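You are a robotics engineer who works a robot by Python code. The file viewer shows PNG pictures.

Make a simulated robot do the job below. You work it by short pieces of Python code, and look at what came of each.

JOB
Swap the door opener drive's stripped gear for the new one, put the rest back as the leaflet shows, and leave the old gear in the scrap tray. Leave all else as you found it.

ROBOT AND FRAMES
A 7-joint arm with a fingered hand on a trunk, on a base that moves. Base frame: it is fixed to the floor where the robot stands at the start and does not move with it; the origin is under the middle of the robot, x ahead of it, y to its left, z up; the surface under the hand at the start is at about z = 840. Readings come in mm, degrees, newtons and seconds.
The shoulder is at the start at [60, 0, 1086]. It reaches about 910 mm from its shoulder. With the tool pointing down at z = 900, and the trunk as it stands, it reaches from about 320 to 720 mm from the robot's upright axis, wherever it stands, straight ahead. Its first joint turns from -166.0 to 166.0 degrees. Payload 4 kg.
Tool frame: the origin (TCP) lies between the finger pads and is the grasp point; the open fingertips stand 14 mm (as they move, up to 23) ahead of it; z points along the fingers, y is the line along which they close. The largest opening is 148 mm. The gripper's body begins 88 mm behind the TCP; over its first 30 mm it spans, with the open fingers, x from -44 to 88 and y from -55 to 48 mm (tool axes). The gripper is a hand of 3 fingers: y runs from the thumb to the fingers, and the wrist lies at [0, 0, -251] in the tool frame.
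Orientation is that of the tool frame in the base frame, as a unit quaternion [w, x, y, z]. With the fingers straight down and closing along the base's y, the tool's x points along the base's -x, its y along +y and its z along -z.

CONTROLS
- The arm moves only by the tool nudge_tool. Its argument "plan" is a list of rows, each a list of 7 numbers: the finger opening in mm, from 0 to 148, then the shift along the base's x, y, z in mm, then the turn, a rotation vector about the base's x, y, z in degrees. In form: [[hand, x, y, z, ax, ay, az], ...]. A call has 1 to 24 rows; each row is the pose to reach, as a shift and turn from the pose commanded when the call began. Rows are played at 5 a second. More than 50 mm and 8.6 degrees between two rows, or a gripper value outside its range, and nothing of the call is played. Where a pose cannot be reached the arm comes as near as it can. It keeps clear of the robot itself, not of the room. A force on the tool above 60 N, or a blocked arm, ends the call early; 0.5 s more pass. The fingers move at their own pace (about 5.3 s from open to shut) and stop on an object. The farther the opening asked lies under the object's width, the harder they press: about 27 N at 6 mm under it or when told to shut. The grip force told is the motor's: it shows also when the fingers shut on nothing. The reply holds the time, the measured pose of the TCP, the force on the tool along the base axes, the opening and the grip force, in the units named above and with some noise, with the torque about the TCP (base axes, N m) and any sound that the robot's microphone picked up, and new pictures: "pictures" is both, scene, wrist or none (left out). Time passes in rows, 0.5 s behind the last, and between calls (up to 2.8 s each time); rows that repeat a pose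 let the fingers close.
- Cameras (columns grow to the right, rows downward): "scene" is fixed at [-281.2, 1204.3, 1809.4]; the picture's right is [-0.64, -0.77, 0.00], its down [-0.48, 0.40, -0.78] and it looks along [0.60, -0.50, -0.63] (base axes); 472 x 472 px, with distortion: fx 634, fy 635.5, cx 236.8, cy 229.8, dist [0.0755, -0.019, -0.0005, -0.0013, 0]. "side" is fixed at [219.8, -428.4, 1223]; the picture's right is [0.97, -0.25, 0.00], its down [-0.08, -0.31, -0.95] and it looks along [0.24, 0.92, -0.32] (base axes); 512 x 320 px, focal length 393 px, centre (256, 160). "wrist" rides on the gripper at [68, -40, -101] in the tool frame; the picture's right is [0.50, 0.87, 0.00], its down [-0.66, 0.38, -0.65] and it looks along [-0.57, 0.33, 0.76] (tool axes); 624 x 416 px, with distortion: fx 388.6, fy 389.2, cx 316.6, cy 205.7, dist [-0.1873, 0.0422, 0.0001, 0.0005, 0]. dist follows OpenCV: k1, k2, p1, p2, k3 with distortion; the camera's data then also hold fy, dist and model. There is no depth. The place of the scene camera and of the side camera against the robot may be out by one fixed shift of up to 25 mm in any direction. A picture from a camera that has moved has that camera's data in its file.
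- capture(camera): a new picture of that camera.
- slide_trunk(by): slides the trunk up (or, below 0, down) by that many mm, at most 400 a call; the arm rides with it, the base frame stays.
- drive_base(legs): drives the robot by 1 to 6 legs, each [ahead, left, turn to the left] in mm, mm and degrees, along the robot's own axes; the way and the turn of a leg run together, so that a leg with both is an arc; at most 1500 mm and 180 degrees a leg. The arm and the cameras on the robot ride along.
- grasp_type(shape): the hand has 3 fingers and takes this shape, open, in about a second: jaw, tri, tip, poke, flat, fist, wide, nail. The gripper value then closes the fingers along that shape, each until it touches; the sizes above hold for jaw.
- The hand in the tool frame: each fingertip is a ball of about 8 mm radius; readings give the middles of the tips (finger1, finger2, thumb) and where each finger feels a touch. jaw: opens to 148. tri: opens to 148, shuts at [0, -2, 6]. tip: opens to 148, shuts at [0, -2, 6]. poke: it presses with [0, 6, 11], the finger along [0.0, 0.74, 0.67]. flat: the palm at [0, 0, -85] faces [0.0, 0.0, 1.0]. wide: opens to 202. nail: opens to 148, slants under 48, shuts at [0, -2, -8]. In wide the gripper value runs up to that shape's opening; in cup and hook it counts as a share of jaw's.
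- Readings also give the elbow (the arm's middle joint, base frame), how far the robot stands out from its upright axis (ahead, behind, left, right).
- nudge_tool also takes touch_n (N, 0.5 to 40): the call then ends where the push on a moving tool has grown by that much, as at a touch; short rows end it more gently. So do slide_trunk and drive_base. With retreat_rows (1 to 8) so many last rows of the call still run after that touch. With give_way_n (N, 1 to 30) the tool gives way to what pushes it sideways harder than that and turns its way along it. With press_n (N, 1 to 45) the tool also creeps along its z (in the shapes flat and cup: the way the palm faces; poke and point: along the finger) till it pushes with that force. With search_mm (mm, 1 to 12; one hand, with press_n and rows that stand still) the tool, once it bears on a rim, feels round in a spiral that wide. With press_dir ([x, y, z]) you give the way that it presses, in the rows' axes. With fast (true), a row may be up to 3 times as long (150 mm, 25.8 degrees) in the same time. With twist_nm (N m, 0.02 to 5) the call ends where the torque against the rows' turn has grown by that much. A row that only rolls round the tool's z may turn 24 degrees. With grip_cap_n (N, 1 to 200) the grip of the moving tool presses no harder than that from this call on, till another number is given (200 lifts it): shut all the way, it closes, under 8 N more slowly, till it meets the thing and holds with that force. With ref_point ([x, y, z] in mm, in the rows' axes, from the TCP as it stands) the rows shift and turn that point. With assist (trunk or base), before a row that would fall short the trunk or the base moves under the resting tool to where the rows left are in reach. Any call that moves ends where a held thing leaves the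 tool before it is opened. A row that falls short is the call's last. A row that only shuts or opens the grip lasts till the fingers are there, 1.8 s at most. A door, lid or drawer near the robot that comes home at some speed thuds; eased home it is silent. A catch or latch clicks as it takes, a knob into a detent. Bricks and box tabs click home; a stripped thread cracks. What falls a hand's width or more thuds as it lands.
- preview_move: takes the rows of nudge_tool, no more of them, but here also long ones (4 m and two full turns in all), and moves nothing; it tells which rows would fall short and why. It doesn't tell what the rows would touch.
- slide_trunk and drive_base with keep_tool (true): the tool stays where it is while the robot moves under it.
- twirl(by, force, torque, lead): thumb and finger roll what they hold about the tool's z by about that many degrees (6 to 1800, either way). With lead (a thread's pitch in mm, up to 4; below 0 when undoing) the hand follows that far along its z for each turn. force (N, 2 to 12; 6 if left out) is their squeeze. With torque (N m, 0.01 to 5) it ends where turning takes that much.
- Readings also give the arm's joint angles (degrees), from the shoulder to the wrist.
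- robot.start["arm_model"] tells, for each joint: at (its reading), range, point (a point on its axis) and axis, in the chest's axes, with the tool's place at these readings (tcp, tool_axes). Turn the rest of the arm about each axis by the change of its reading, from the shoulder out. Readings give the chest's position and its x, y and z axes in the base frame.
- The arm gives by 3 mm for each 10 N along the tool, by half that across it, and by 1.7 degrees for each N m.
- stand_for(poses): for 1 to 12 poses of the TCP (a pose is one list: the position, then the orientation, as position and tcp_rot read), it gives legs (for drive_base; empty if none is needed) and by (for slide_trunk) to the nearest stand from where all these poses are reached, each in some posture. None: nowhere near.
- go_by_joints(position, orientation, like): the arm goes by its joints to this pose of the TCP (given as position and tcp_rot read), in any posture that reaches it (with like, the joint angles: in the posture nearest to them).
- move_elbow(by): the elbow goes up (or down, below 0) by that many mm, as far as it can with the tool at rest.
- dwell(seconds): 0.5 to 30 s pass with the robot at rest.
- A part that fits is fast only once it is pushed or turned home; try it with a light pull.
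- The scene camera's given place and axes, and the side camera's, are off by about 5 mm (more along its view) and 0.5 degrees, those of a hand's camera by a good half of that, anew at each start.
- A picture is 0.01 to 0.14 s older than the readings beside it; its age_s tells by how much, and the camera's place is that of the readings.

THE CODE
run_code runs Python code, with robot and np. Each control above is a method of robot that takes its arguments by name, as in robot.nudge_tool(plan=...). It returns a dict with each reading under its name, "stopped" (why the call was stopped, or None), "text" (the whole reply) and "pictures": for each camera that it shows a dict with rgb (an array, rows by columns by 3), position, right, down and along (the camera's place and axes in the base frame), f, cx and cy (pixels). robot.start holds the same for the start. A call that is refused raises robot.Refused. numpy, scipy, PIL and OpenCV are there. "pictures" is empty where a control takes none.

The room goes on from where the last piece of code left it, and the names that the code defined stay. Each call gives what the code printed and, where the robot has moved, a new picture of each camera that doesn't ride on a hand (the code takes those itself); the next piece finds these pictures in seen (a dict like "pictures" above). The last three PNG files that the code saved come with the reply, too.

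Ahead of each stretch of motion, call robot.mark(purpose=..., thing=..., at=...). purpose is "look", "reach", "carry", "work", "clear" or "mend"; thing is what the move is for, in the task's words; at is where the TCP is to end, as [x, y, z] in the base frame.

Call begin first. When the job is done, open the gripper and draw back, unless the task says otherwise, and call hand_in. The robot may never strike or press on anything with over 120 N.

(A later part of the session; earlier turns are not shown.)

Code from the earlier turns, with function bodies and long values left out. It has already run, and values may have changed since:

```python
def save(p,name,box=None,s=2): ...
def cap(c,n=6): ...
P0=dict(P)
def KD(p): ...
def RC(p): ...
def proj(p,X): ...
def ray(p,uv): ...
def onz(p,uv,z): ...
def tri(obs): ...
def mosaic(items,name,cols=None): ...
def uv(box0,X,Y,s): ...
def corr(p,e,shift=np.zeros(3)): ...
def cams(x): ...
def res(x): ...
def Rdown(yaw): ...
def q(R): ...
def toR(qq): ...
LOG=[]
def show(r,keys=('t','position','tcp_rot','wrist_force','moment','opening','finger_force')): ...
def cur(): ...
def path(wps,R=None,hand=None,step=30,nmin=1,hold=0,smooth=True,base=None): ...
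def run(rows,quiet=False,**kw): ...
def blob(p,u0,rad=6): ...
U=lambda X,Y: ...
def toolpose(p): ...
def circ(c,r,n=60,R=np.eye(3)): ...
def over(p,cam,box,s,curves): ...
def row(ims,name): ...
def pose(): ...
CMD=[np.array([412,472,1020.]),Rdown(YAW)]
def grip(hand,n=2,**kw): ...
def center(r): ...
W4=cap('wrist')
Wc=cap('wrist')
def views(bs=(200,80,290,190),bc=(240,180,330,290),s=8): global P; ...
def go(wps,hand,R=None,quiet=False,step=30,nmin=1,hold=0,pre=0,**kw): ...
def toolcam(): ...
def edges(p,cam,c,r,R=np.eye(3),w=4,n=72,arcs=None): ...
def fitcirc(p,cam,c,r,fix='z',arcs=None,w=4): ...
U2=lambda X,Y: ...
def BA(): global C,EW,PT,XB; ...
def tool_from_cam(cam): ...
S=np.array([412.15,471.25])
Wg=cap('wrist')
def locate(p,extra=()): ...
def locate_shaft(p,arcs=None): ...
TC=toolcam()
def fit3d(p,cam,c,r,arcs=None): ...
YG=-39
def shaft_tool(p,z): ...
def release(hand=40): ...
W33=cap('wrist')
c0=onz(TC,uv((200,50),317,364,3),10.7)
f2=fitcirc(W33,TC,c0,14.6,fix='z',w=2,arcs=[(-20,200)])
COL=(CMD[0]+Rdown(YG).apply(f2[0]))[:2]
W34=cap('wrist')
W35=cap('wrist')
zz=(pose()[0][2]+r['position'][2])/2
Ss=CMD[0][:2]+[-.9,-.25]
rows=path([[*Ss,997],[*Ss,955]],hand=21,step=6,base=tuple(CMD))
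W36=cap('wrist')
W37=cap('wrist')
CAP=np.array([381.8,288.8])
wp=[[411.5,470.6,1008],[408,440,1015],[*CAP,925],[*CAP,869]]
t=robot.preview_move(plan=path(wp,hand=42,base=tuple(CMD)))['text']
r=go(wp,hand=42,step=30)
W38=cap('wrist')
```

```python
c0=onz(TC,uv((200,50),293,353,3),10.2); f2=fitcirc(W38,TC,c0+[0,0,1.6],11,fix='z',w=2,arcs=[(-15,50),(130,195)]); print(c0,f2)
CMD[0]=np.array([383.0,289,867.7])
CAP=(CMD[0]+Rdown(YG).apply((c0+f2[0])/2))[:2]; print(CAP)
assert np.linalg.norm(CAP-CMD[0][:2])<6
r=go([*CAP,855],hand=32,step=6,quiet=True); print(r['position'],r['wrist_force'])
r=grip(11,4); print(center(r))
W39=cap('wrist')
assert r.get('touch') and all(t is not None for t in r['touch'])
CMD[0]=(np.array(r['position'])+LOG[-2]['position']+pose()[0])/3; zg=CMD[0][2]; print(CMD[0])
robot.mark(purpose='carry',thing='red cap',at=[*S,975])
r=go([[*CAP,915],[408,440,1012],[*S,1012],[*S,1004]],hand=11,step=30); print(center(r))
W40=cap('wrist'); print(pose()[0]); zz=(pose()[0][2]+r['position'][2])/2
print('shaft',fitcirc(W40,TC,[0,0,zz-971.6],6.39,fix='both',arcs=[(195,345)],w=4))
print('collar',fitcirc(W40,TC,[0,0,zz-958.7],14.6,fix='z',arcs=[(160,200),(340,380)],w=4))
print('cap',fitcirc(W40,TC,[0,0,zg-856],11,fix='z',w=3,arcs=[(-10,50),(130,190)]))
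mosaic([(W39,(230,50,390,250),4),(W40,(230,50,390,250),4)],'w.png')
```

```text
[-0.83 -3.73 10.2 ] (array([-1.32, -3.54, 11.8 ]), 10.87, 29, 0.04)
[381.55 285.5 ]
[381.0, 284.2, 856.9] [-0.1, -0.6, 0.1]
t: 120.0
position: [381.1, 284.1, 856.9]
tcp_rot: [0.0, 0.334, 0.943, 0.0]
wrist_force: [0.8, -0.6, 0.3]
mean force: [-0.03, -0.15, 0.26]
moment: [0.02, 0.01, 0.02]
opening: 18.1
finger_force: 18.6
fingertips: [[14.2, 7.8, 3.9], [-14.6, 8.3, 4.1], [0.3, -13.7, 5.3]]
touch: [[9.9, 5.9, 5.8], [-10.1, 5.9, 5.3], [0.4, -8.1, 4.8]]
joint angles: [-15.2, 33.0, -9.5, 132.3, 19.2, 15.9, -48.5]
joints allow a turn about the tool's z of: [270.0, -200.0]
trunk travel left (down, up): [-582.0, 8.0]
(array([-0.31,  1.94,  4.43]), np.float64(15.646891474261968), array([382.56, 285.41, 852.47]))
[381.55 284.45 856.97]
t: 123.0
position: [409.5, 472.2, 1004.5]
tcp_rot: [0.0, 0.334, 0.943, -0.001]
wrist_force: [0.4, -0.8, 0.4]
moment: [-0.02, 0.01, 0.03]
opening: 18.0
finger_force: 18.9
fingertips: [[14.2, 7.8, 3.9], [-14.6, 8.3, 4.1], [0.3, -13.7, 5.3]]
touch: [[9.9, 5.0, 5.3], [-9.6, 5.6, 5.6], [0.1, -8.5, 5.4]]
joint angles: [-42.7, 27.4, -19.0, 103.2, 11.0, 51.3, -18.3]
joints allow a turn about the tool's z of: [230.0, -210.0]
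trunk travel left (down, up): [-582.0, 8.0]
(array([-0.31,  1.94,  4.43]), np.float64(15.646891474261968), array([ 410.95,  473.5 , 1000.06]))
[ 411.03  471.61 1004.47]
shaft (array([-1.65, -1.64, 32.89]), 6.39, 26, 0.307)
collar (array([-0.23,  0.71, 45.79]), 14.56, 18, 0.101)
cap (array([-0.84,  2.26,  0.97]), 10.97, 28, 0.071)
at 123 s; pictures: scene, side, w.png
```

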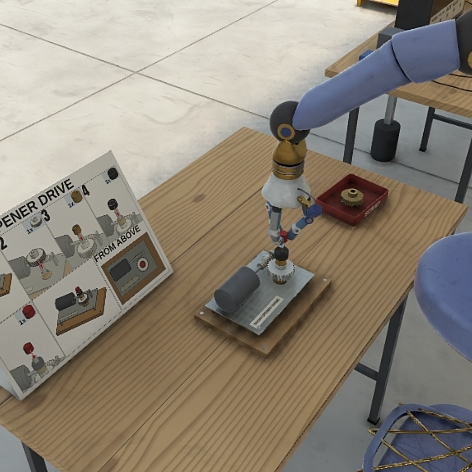

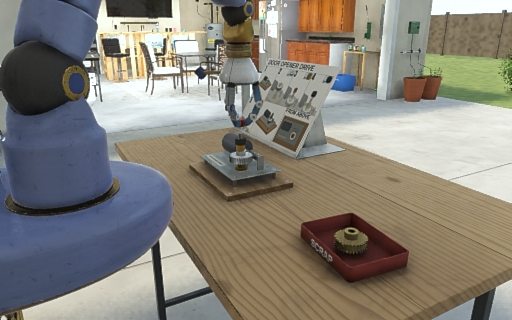

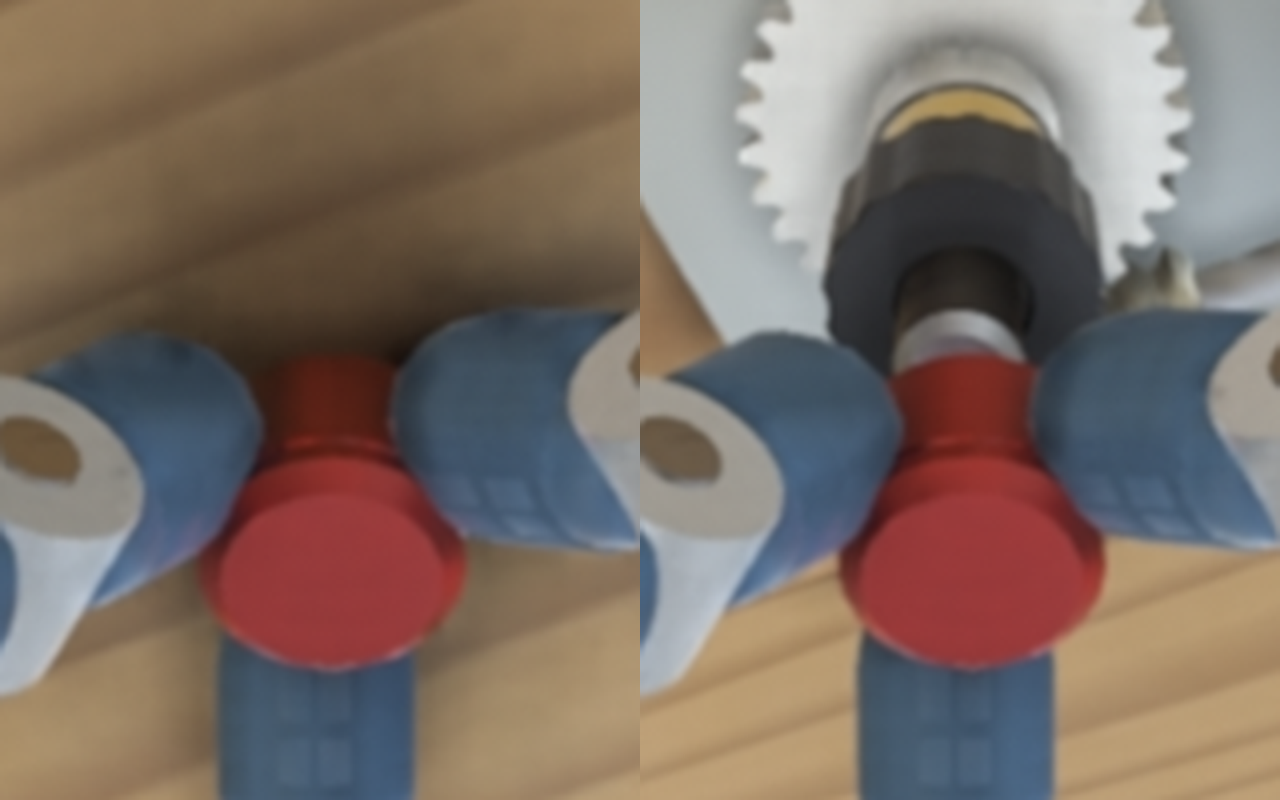

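```python
fs=fitcirc(W40,TC,[-1.2,.8,32.9],6.39,fix='both',arcs=[(205,335)],w=2); print(fs)
fh=fitcirc(W40,TC,[-1,.8,77.5],11.08,fix='both',arcs=[(215,325)],w=2); print(fh)
ct=fitcirc(W40,TC,[-.5,2.1,-.6],9.3,fix='z',w=2,arcs=[(150,390)]); print(ct)
cb=fitcirc(W40,TC,[-.8,2.2,16.5],11,fix='both',w=2,arcs=[(240,300)]); print(cb)
print('first grip',fitcirc(Wc,TC,[1.5,-.5,-2.6],9.3,fix='z',w=3,arcs=[(150,390)]))
row([over(W40,TC,(260,60,360,230),7,[circ(fs[0],6.39),circ([*fs[0][:2],45.8],14.6),circ([*fs[0][:2],89.5],28.5),circ([*fs[0][:2],77.5],11.08)]),over(W40,TC,(260,60,360,230),7,[circ(ct[0],ct[1]),circ(ct[0]+[0,0,1.6],11),circ(ct[0]+[0,0,17],11)])],'b.png')
```

```text
(array([-2.07,  1.35, 32.9 ]), 6.39, 25, 0.013)
(array([-1.14,  0.75, 77.5 ]), 11.08, 21, 0.087)
(array([-1.6 ,  2.89, -0.6 ]), 9.36, 51, 0.079)
(array([-1.02,  2.47, 16.5 ]), 11.0, 11, 0.02)
first grip (array([-0.18,  0.79, -2.6 ]), 9.75, 51, 0.143)
at 123 s; pictures: b.png
```

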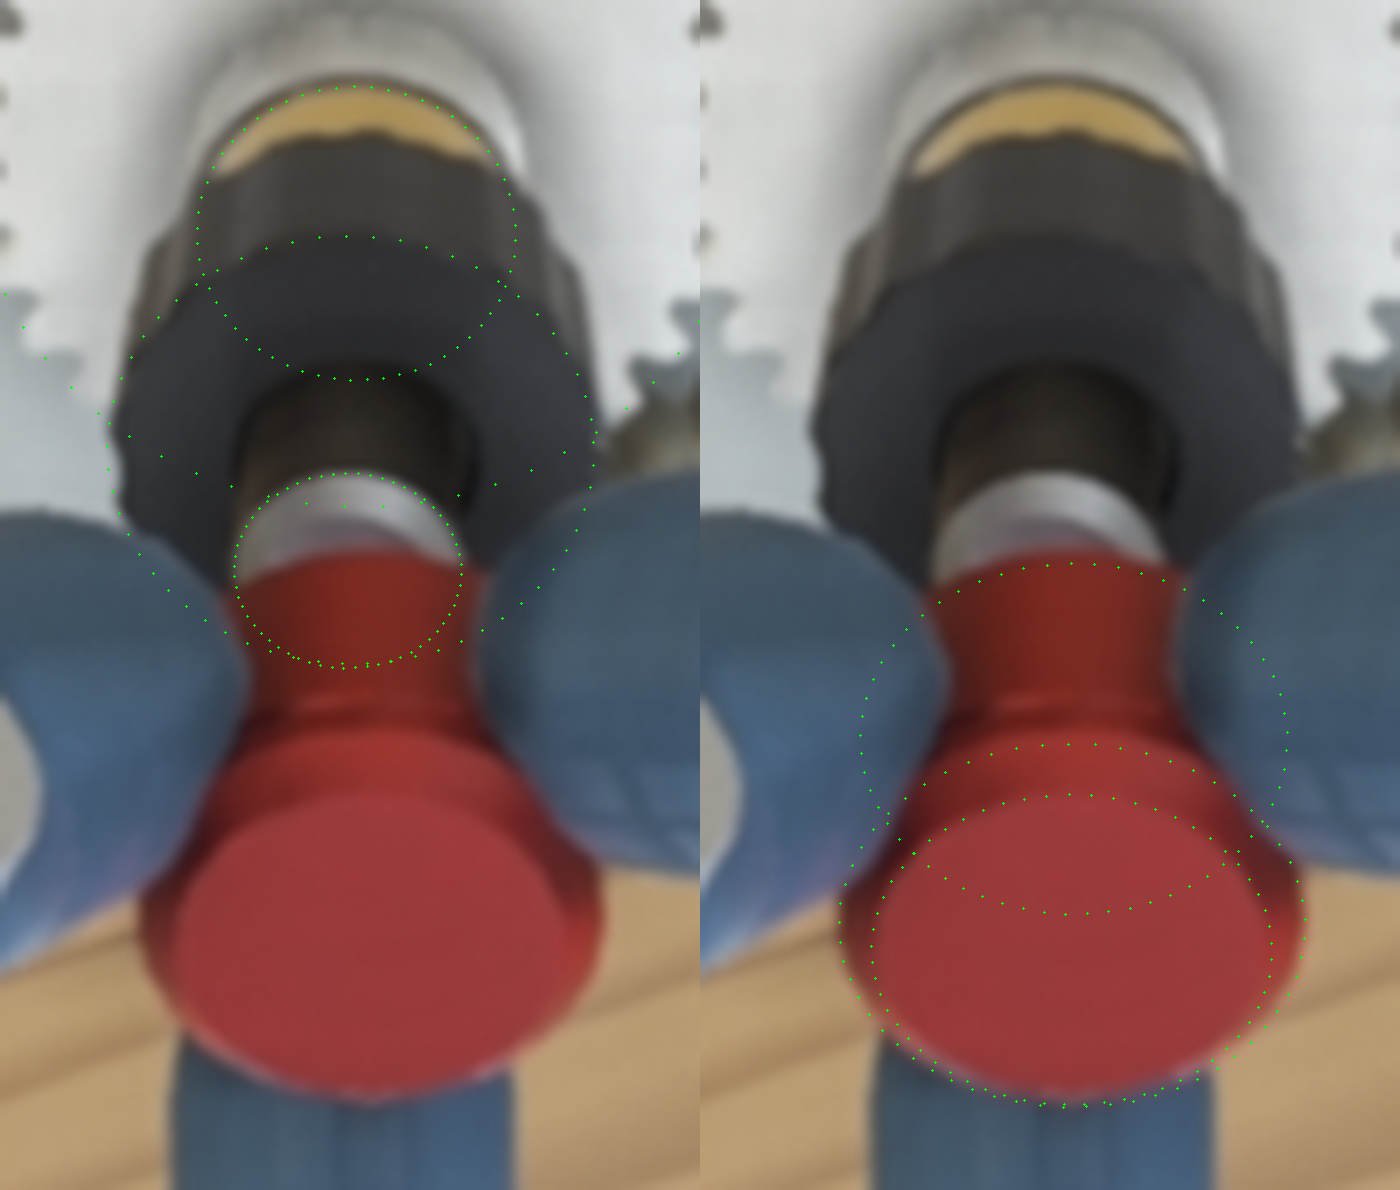

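```python
CMD[0]=np.array([410.3,471.7,1004.4]); Ss=CMD[0][:2]+[0.02,-1.55]
rows=path([[*Ss,997],[*Ss,976]],hand=11,step=4,base=tuple(CMD))
r=run(rows,touch_n=5); CMD[0]=np.array([*Ss,r['position'][2]-.3*r['wrist_force'][2] if r['stopped'] else 976]); print(CMD[0])
W41=cap('wrist'); mosaic([(W41,(200,20,420,270),3),(Wc,(200,20,420,270),3)],'w.png'); views()
```

```text
t: 125.5
position: [411.1, 471.1, 977.9]
tcp_rot: [0.0, 0.334, 0.943, 0.001]
wrist_force: [0.1, -0.8, 3.9]
moment: [-0.01, 0.01, 0.01]
opening: 17.6
finger_force: 26.6
fingertips: [[13.8, 7.3, 5.1], [-14.6, 8.3, 4.1], [0.3, -13.7, 5.3]]
touch: [[9.1, 4.8, 5.4], [-9.8, 4.3, 4.9], [0.3, -8.5, 5.2]]
joint angles: [-41.6, 30.0, -17.9, 104.6, 12.1, 47.2, -19.4]
joints allow a turn about the tool's z of: [230.0, -210.0]
trunk travel left (down, up): [-582.0, 8.0]
[410.32 470.15 976.  ]
at 126 s; pictures: scene, side, w.png, a.png
```

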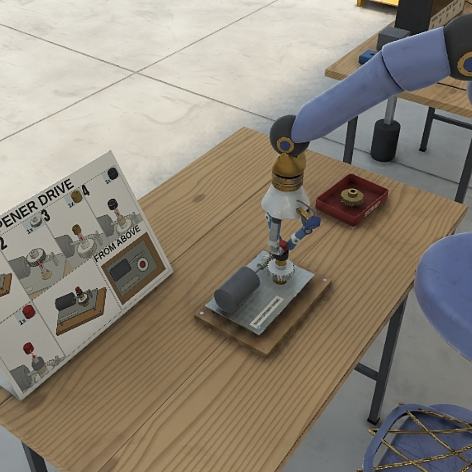

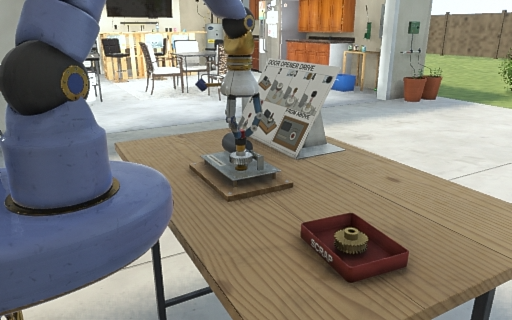

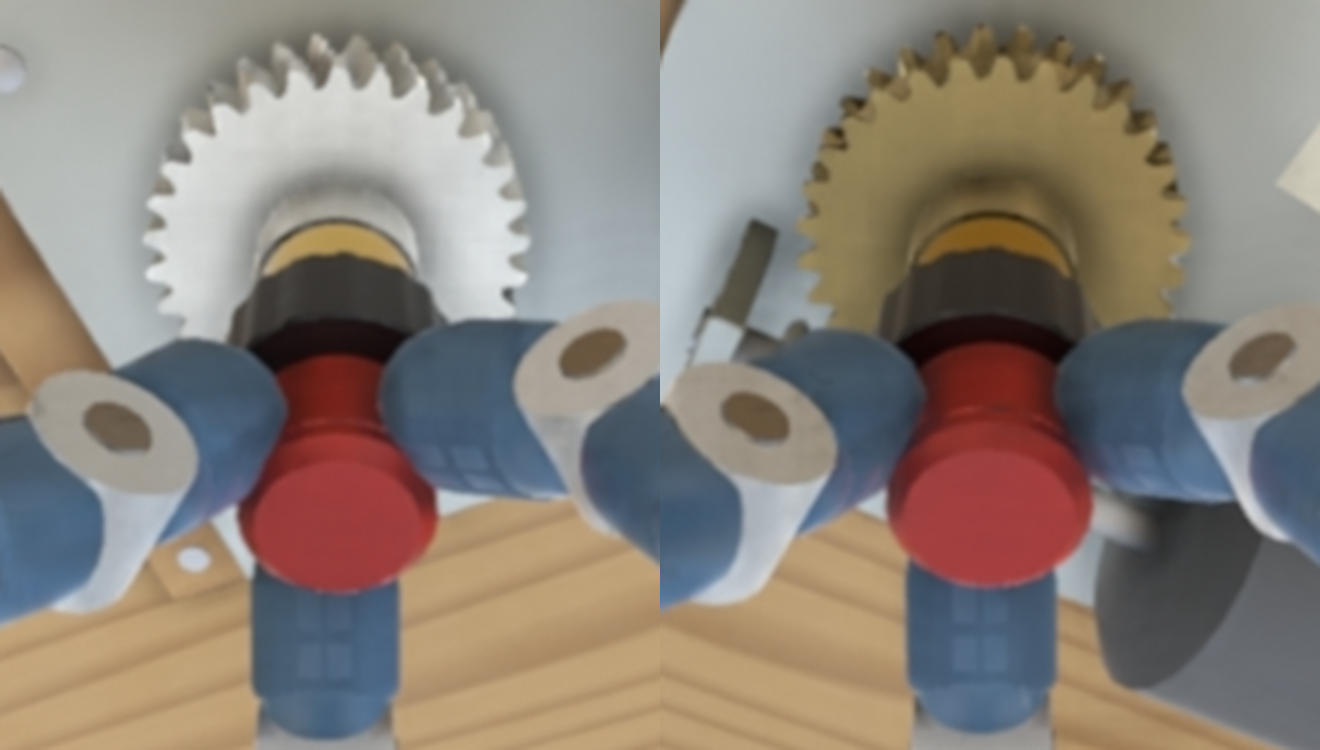

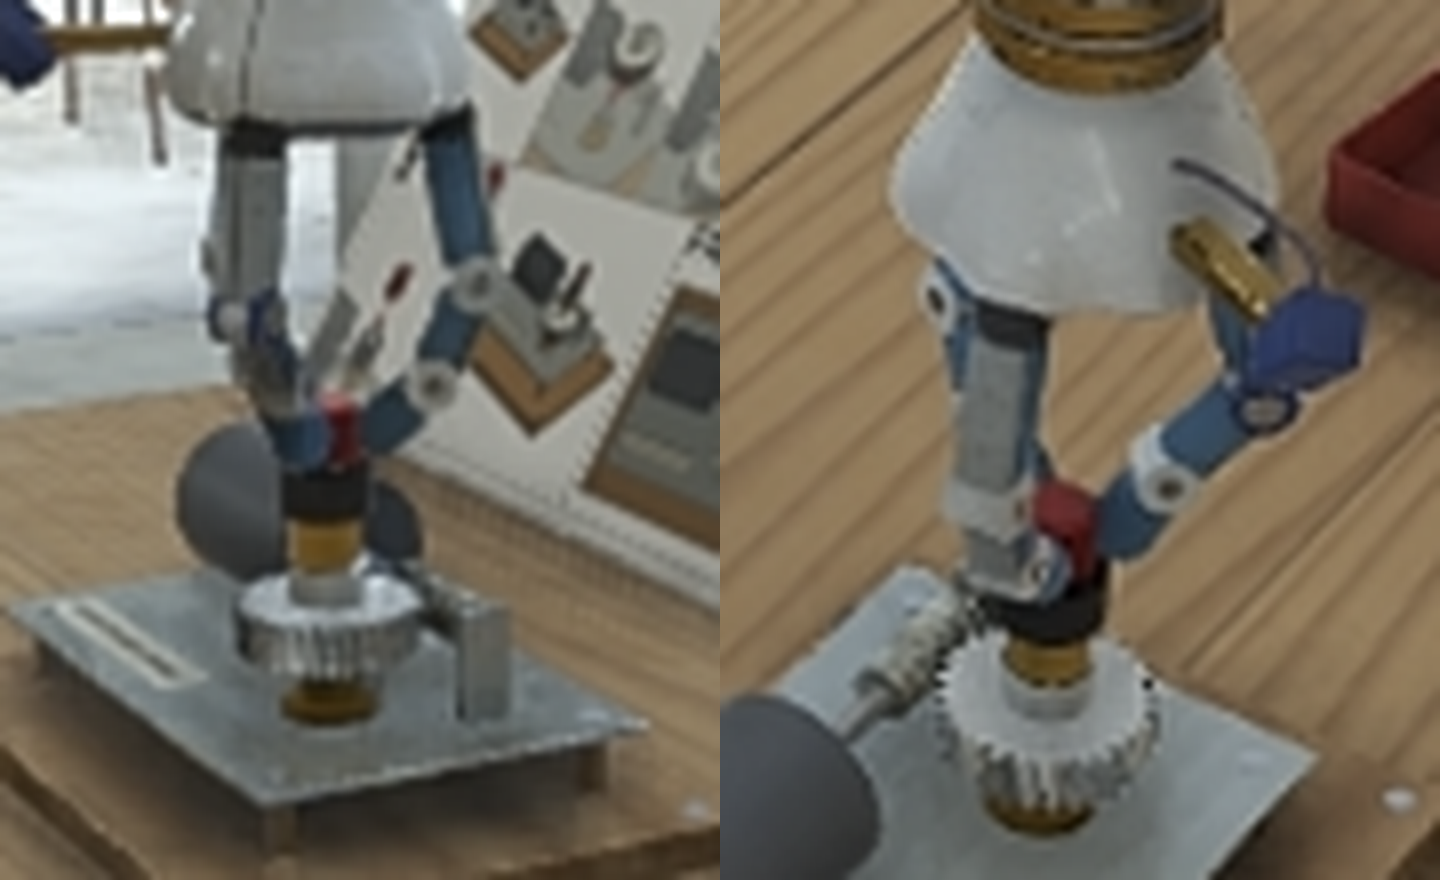

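```python
robot.mark(purpose='work',thing='red cap',at=[*Ss,975.5])
r=go([*Ss,970.5],hand=11,step=1.5,hold=1,touch_n=22); print(CMD[0])
W42=cap('wrist'); mosaic([(W42,(200,20,420,270),3),(Wc,(200,20,420,270),3)],'w.png')
```

```text
t: 126.9
position: [410.4, 470.0, 974.3]
tcp_rot: [0.001, 0.334, 0.943, 0.0]
wrist_force: [-2.8, -1.8, 10.7]
moment: [-0.03, 0.0, 0.02]
opening: 18.8
finger_force: 26.7
fingertips: [[14.3, 6.2, 4.0], [-14.2, 7.0, 4.4], [0.3, -13.7, 5.3]]
touch: [[9.7, 5.5, 4.5], [-9.8, 5.2, 5.4], [-0.3, -8.9, 4.4]]
joint angles: [-41.6, 30.3, -17.8, 104.6, 12.2, 46.9, -19.4]
joints allow a turn about the tool's z of: [230.0, -210.0]
trunk travel left (down, up): [-582.0, 8.0]
heard: snap
[410.32 470.15 970.5 ]
at 127 s; pictures: scene, side, w.png
```

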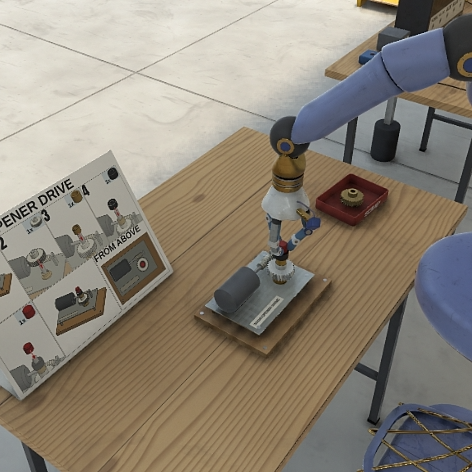

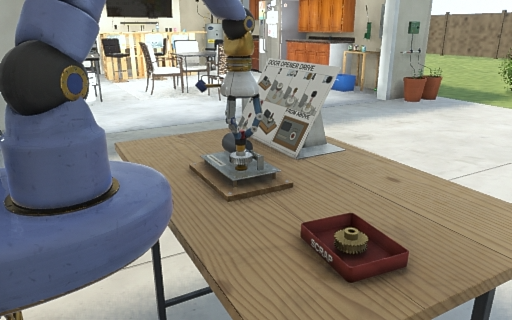

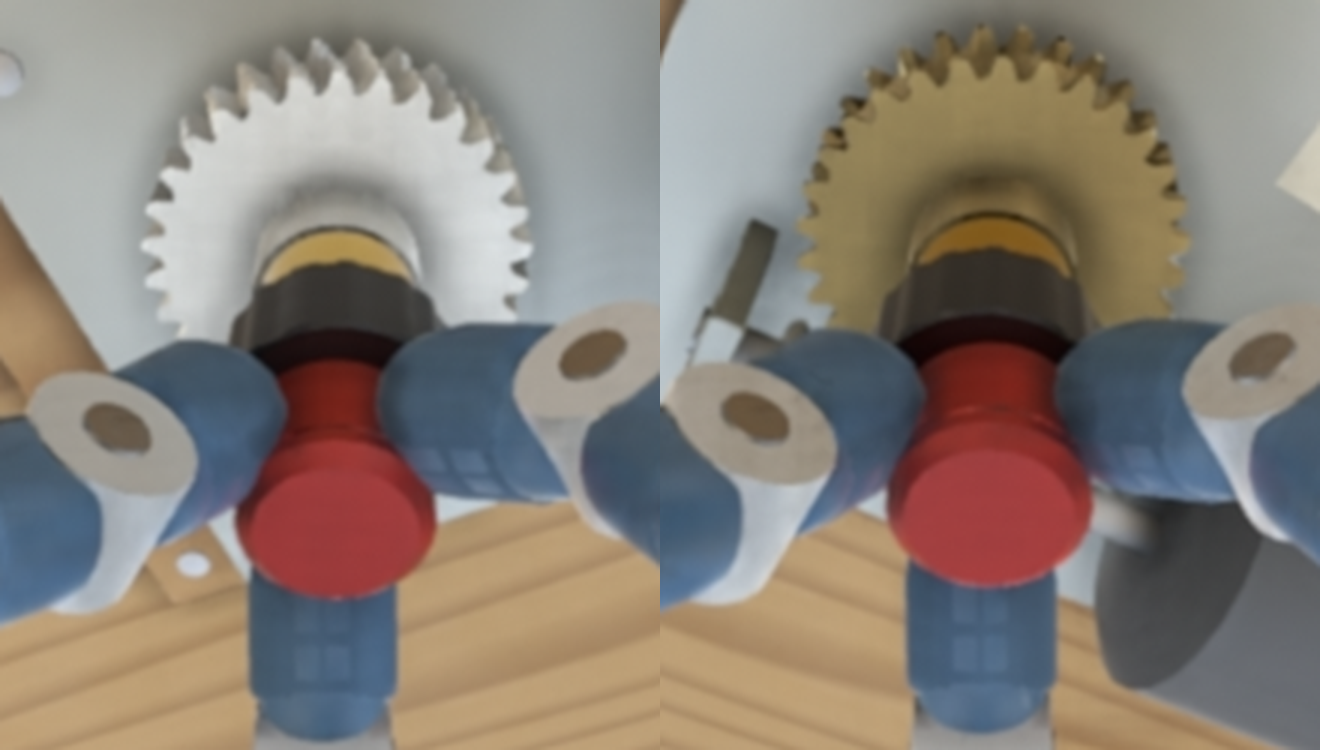

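```python
r=go([Ss[0]-.3,Ss[1]-.2,976.0],hand=11,step=2,hold=2)
W43=cap('wrist'); mosaic([(W43,(200,20,420,270),3),(Wc,(200,20,420,270),3)],'w.png')
```

```text
t: 128.6
position: [411.3, 470.9, 975.9]
tcp_rot: [0.0, 0.334, 0.943, 0.001]
wrist_force: [0.5, -0.1, 1.8]
mean force: [0.26, -0.81, 1.52]
moment: [0.0, -0.01, 0.0]
opening: 18.2
finger_force: 27.0
fingertips: [[14.3, 6.7, 4.7], [-13.7, 8.9, 5.2], [0.3, -13.7, 5.3]]
touch: [[9.9, 4.8, 5.1], [-9.7, 5.5, 4.8], [0.4, -9.2, 5.0]]
joint angles: [-41.6, 30.0, -17.8, 104.7, 12.1, 47.0, -19.4]
joints allow a turn about the tool's z of: [230.0, -210.0]
trunk travel left (down, up): [-582.0, 8.0]
at 129 s; pictures: scene, side, w.png
```

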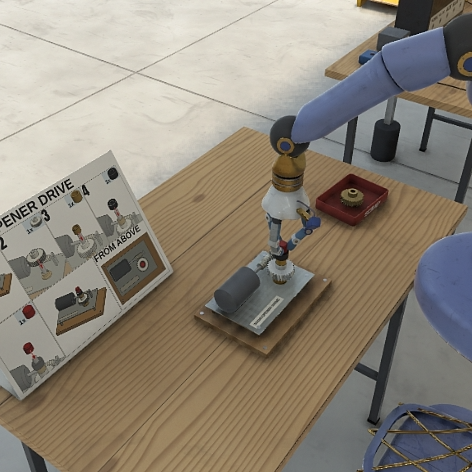

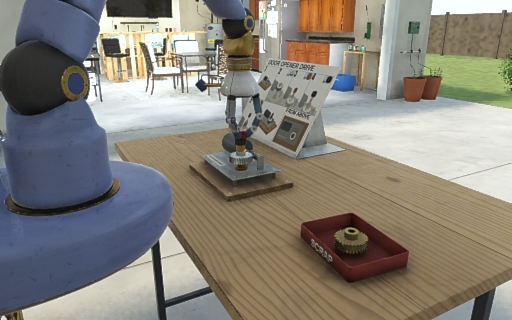

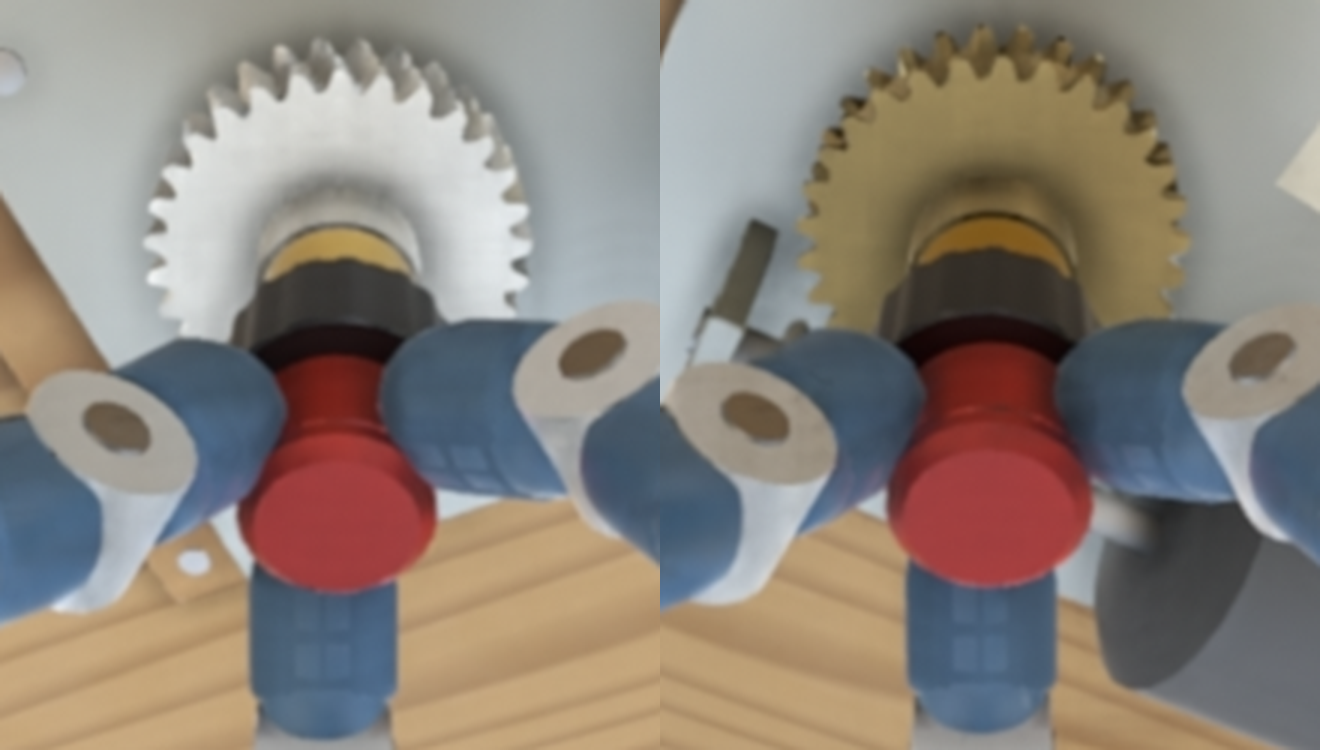

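```python
r=go([*CMD[0][:2],978.2],hand=11,step=2,hold=2)
W44=cap('wrist'); mosaic([(W44,(200,20,420,270),3),(W43,(200,20,420,270),3)],'w.png')
```

```text
t: 129.7
position: [411.4, 471.1, 976.2]
tcp_rot: [0.0, 0.334, 0.943, 0.0]
wrist_force: [-0.6, -1.0, -2.6]
mean force: [-0.13, -0.89, -2.46]
moment: [-0.05, 0.0, 0.03]
opening: 18.2
finger_force: 27.0
fingertips: [[14.3, 6.7, 4.7], [-14.4, 6.6, 5.0], [0.3, -13.7, 5.3]]
touch: [[9.8, 5.0, 4.6], [-10.3, 5.2, 5.1], [0.0, -9.0, 5.0]]
joint angles: [-41.6, 30.0, -17.8, 104.6, 12.0, 47.2, -19.3]
joints allow a turn about the tool's z of: [230.0, -210.0]
trunk travel left (down, up): [-582.0, 8.0]
at 130 s; pictures: scene, side, w.png
```

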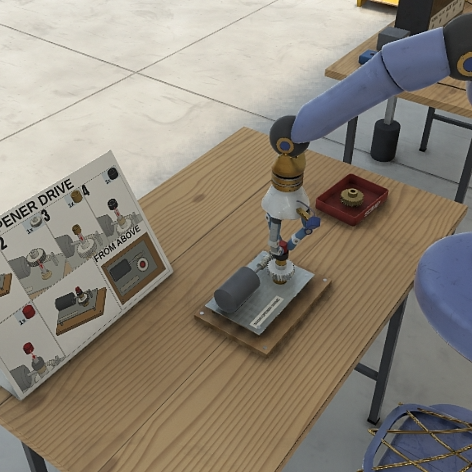

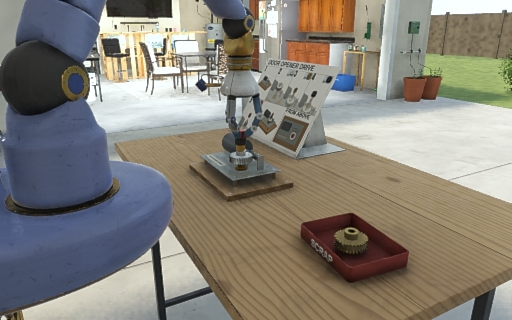

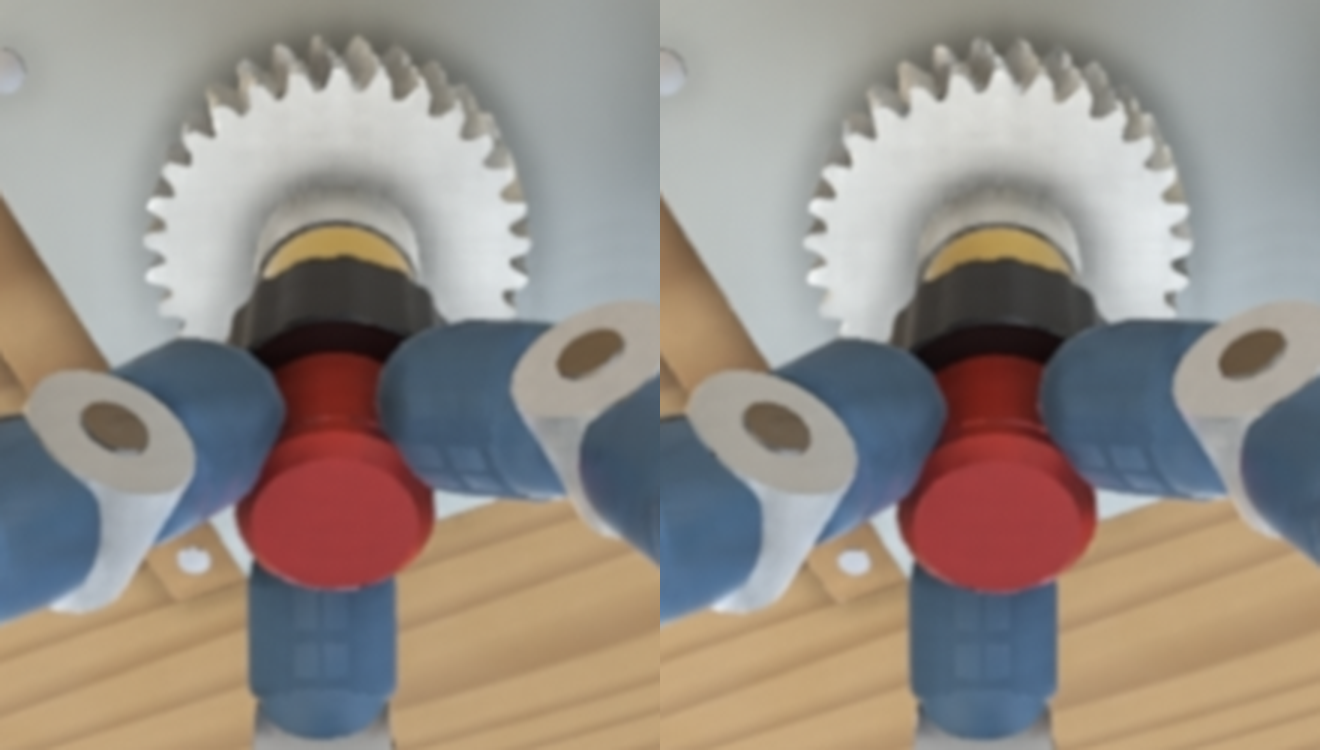

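```python
robot.mark(purpose='clear',thing='red cap',at=[*CMD[0][:2],974.5])
r=run([[11,0,0,-2,0,0,0],[44,0,0,-3.5,0,0,0]]+[[44,0,0,-3.7,0,0,0]]*5); CMD[0][2]-=3.7
if r.get('touch') and any(t is not None for t in r['touch']): r=grip(44,1)
W45=cap('wrist'); mosaic([(W45,(200,20,420,270),3),(W4,(200,20,420,270),3)],'w.png')
```

```text
t: 131.2
position: [410.9, 470.6, 973.3]
tcp_rot: [0.0, 0.334, 0.943, 0.0]
wrist_force: [-0.2, 0.0, 0.3]
mean force: [-0.41, -0.16, 0.22]
moment: [0.03, 0.0, 0.01]
opening: 43.5
finger_force: 0.0
fingertips: [[25.4, 14.0, 6.5], [-25.6, 15.2, 6.5], [-0.3, -29.8, 5.6]]
joint angles: [-41.5, 30.3, -17.7, 104.8, 12.2, 46.7, -19.4]
joints allow a turn about the tool's z of: [230.0, -210.0]
trunk travel left (down, up): [-582.0, 8.0]
at 131 s; pictures: scene, side, w.png
```

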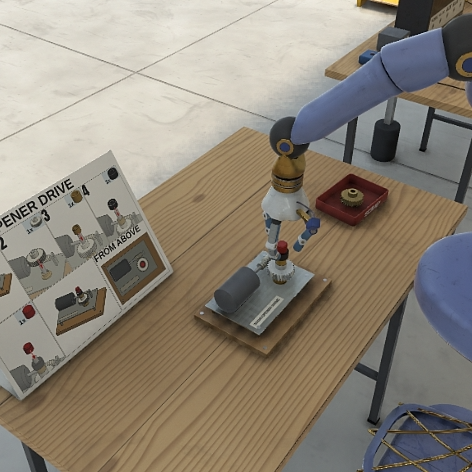

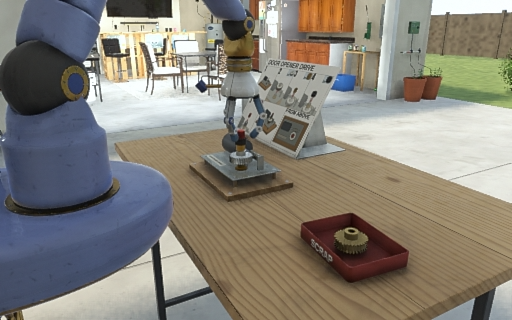

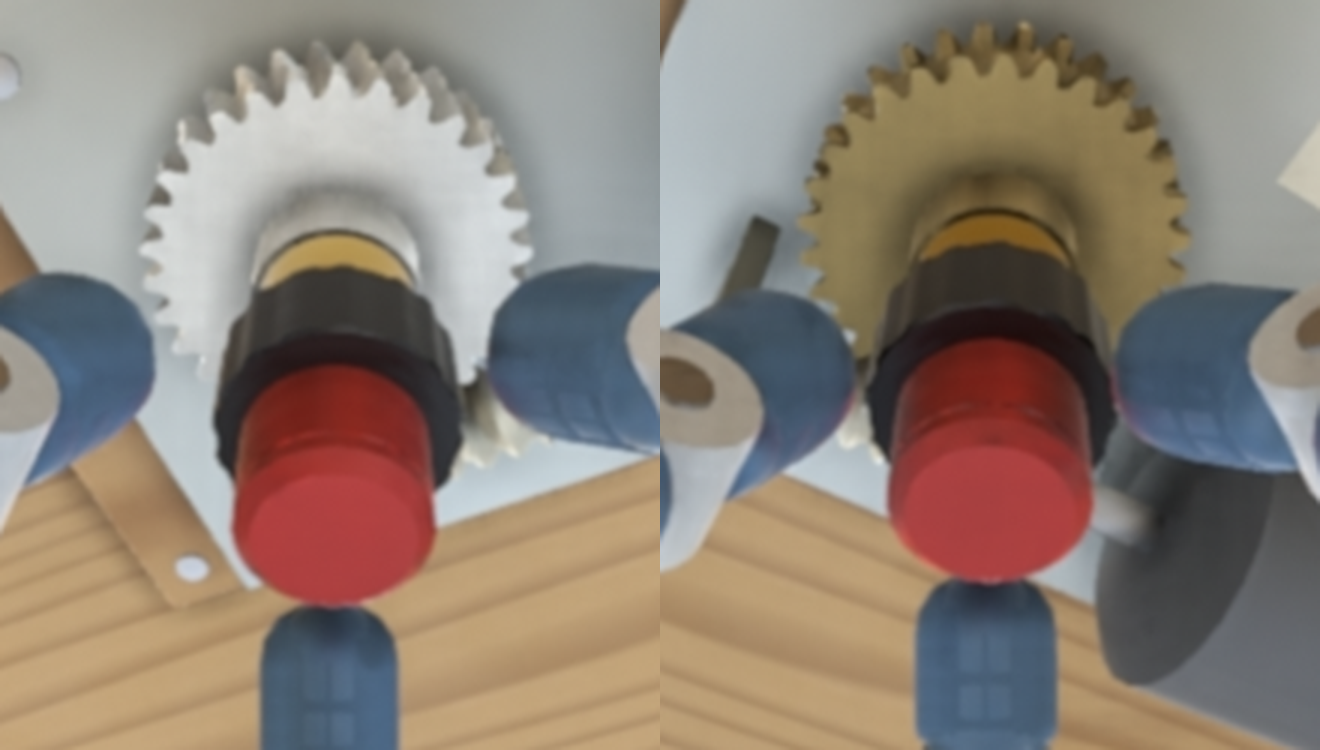

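```python
robot.mark(purpose='clear',thing='door opener drive',at=[350,440,1150])
r=go([[*CMD[0][:2],1040],[350,440,1150]],hand=110,step=25,nmin=12)
P={c:cap(c,10) for c in ['scene','side']}
mosaic([(P['side'],(215,120,270,180),10),(P0['side'],(215,120,270,180),10),(P['scene'],(253,232,308,292),10),(P0['scene'],(253,232,308,292),10)],'a.png',2)
mosaic([(P['scene'],(0,120,472,420),2.5),(P0['scene'],(0,120,472,420),2.5)],'b.png',1)
save(cap('wrist'),'w.png',s=2.5)
print([l for x in LOG for l in x['text'].split('\n') if l.startswith('heard')])
```

```text
t: 133.9
position: [349.5, 439.7, 1150.7]
tcp_rot: [0.0, 0.333, 0.943, 0.002]
wrist_force: [-0.7, 0.0, 0.4]
moment: [0.0, 0.0, -0.05]
opening: 108.4
finger_force: 0.0
fingertips: [[54.6, 31.4, 5.8], [-54.2, 31.1, 6.7], [0.0, -63.1, 5.6]]
joint angles: [-47.0, 6.3, -18.3, 104.0, 2.1, 69.8, -9.1]
joints allow a turn about the tool's z of: [180.0, -160.0]
trunk travel left (down, up): [-582.0, 8.0]
['heard: pop', 'heard: snap']
at 134 s; pictures: scene, side, a.png, b.png, w.png
```

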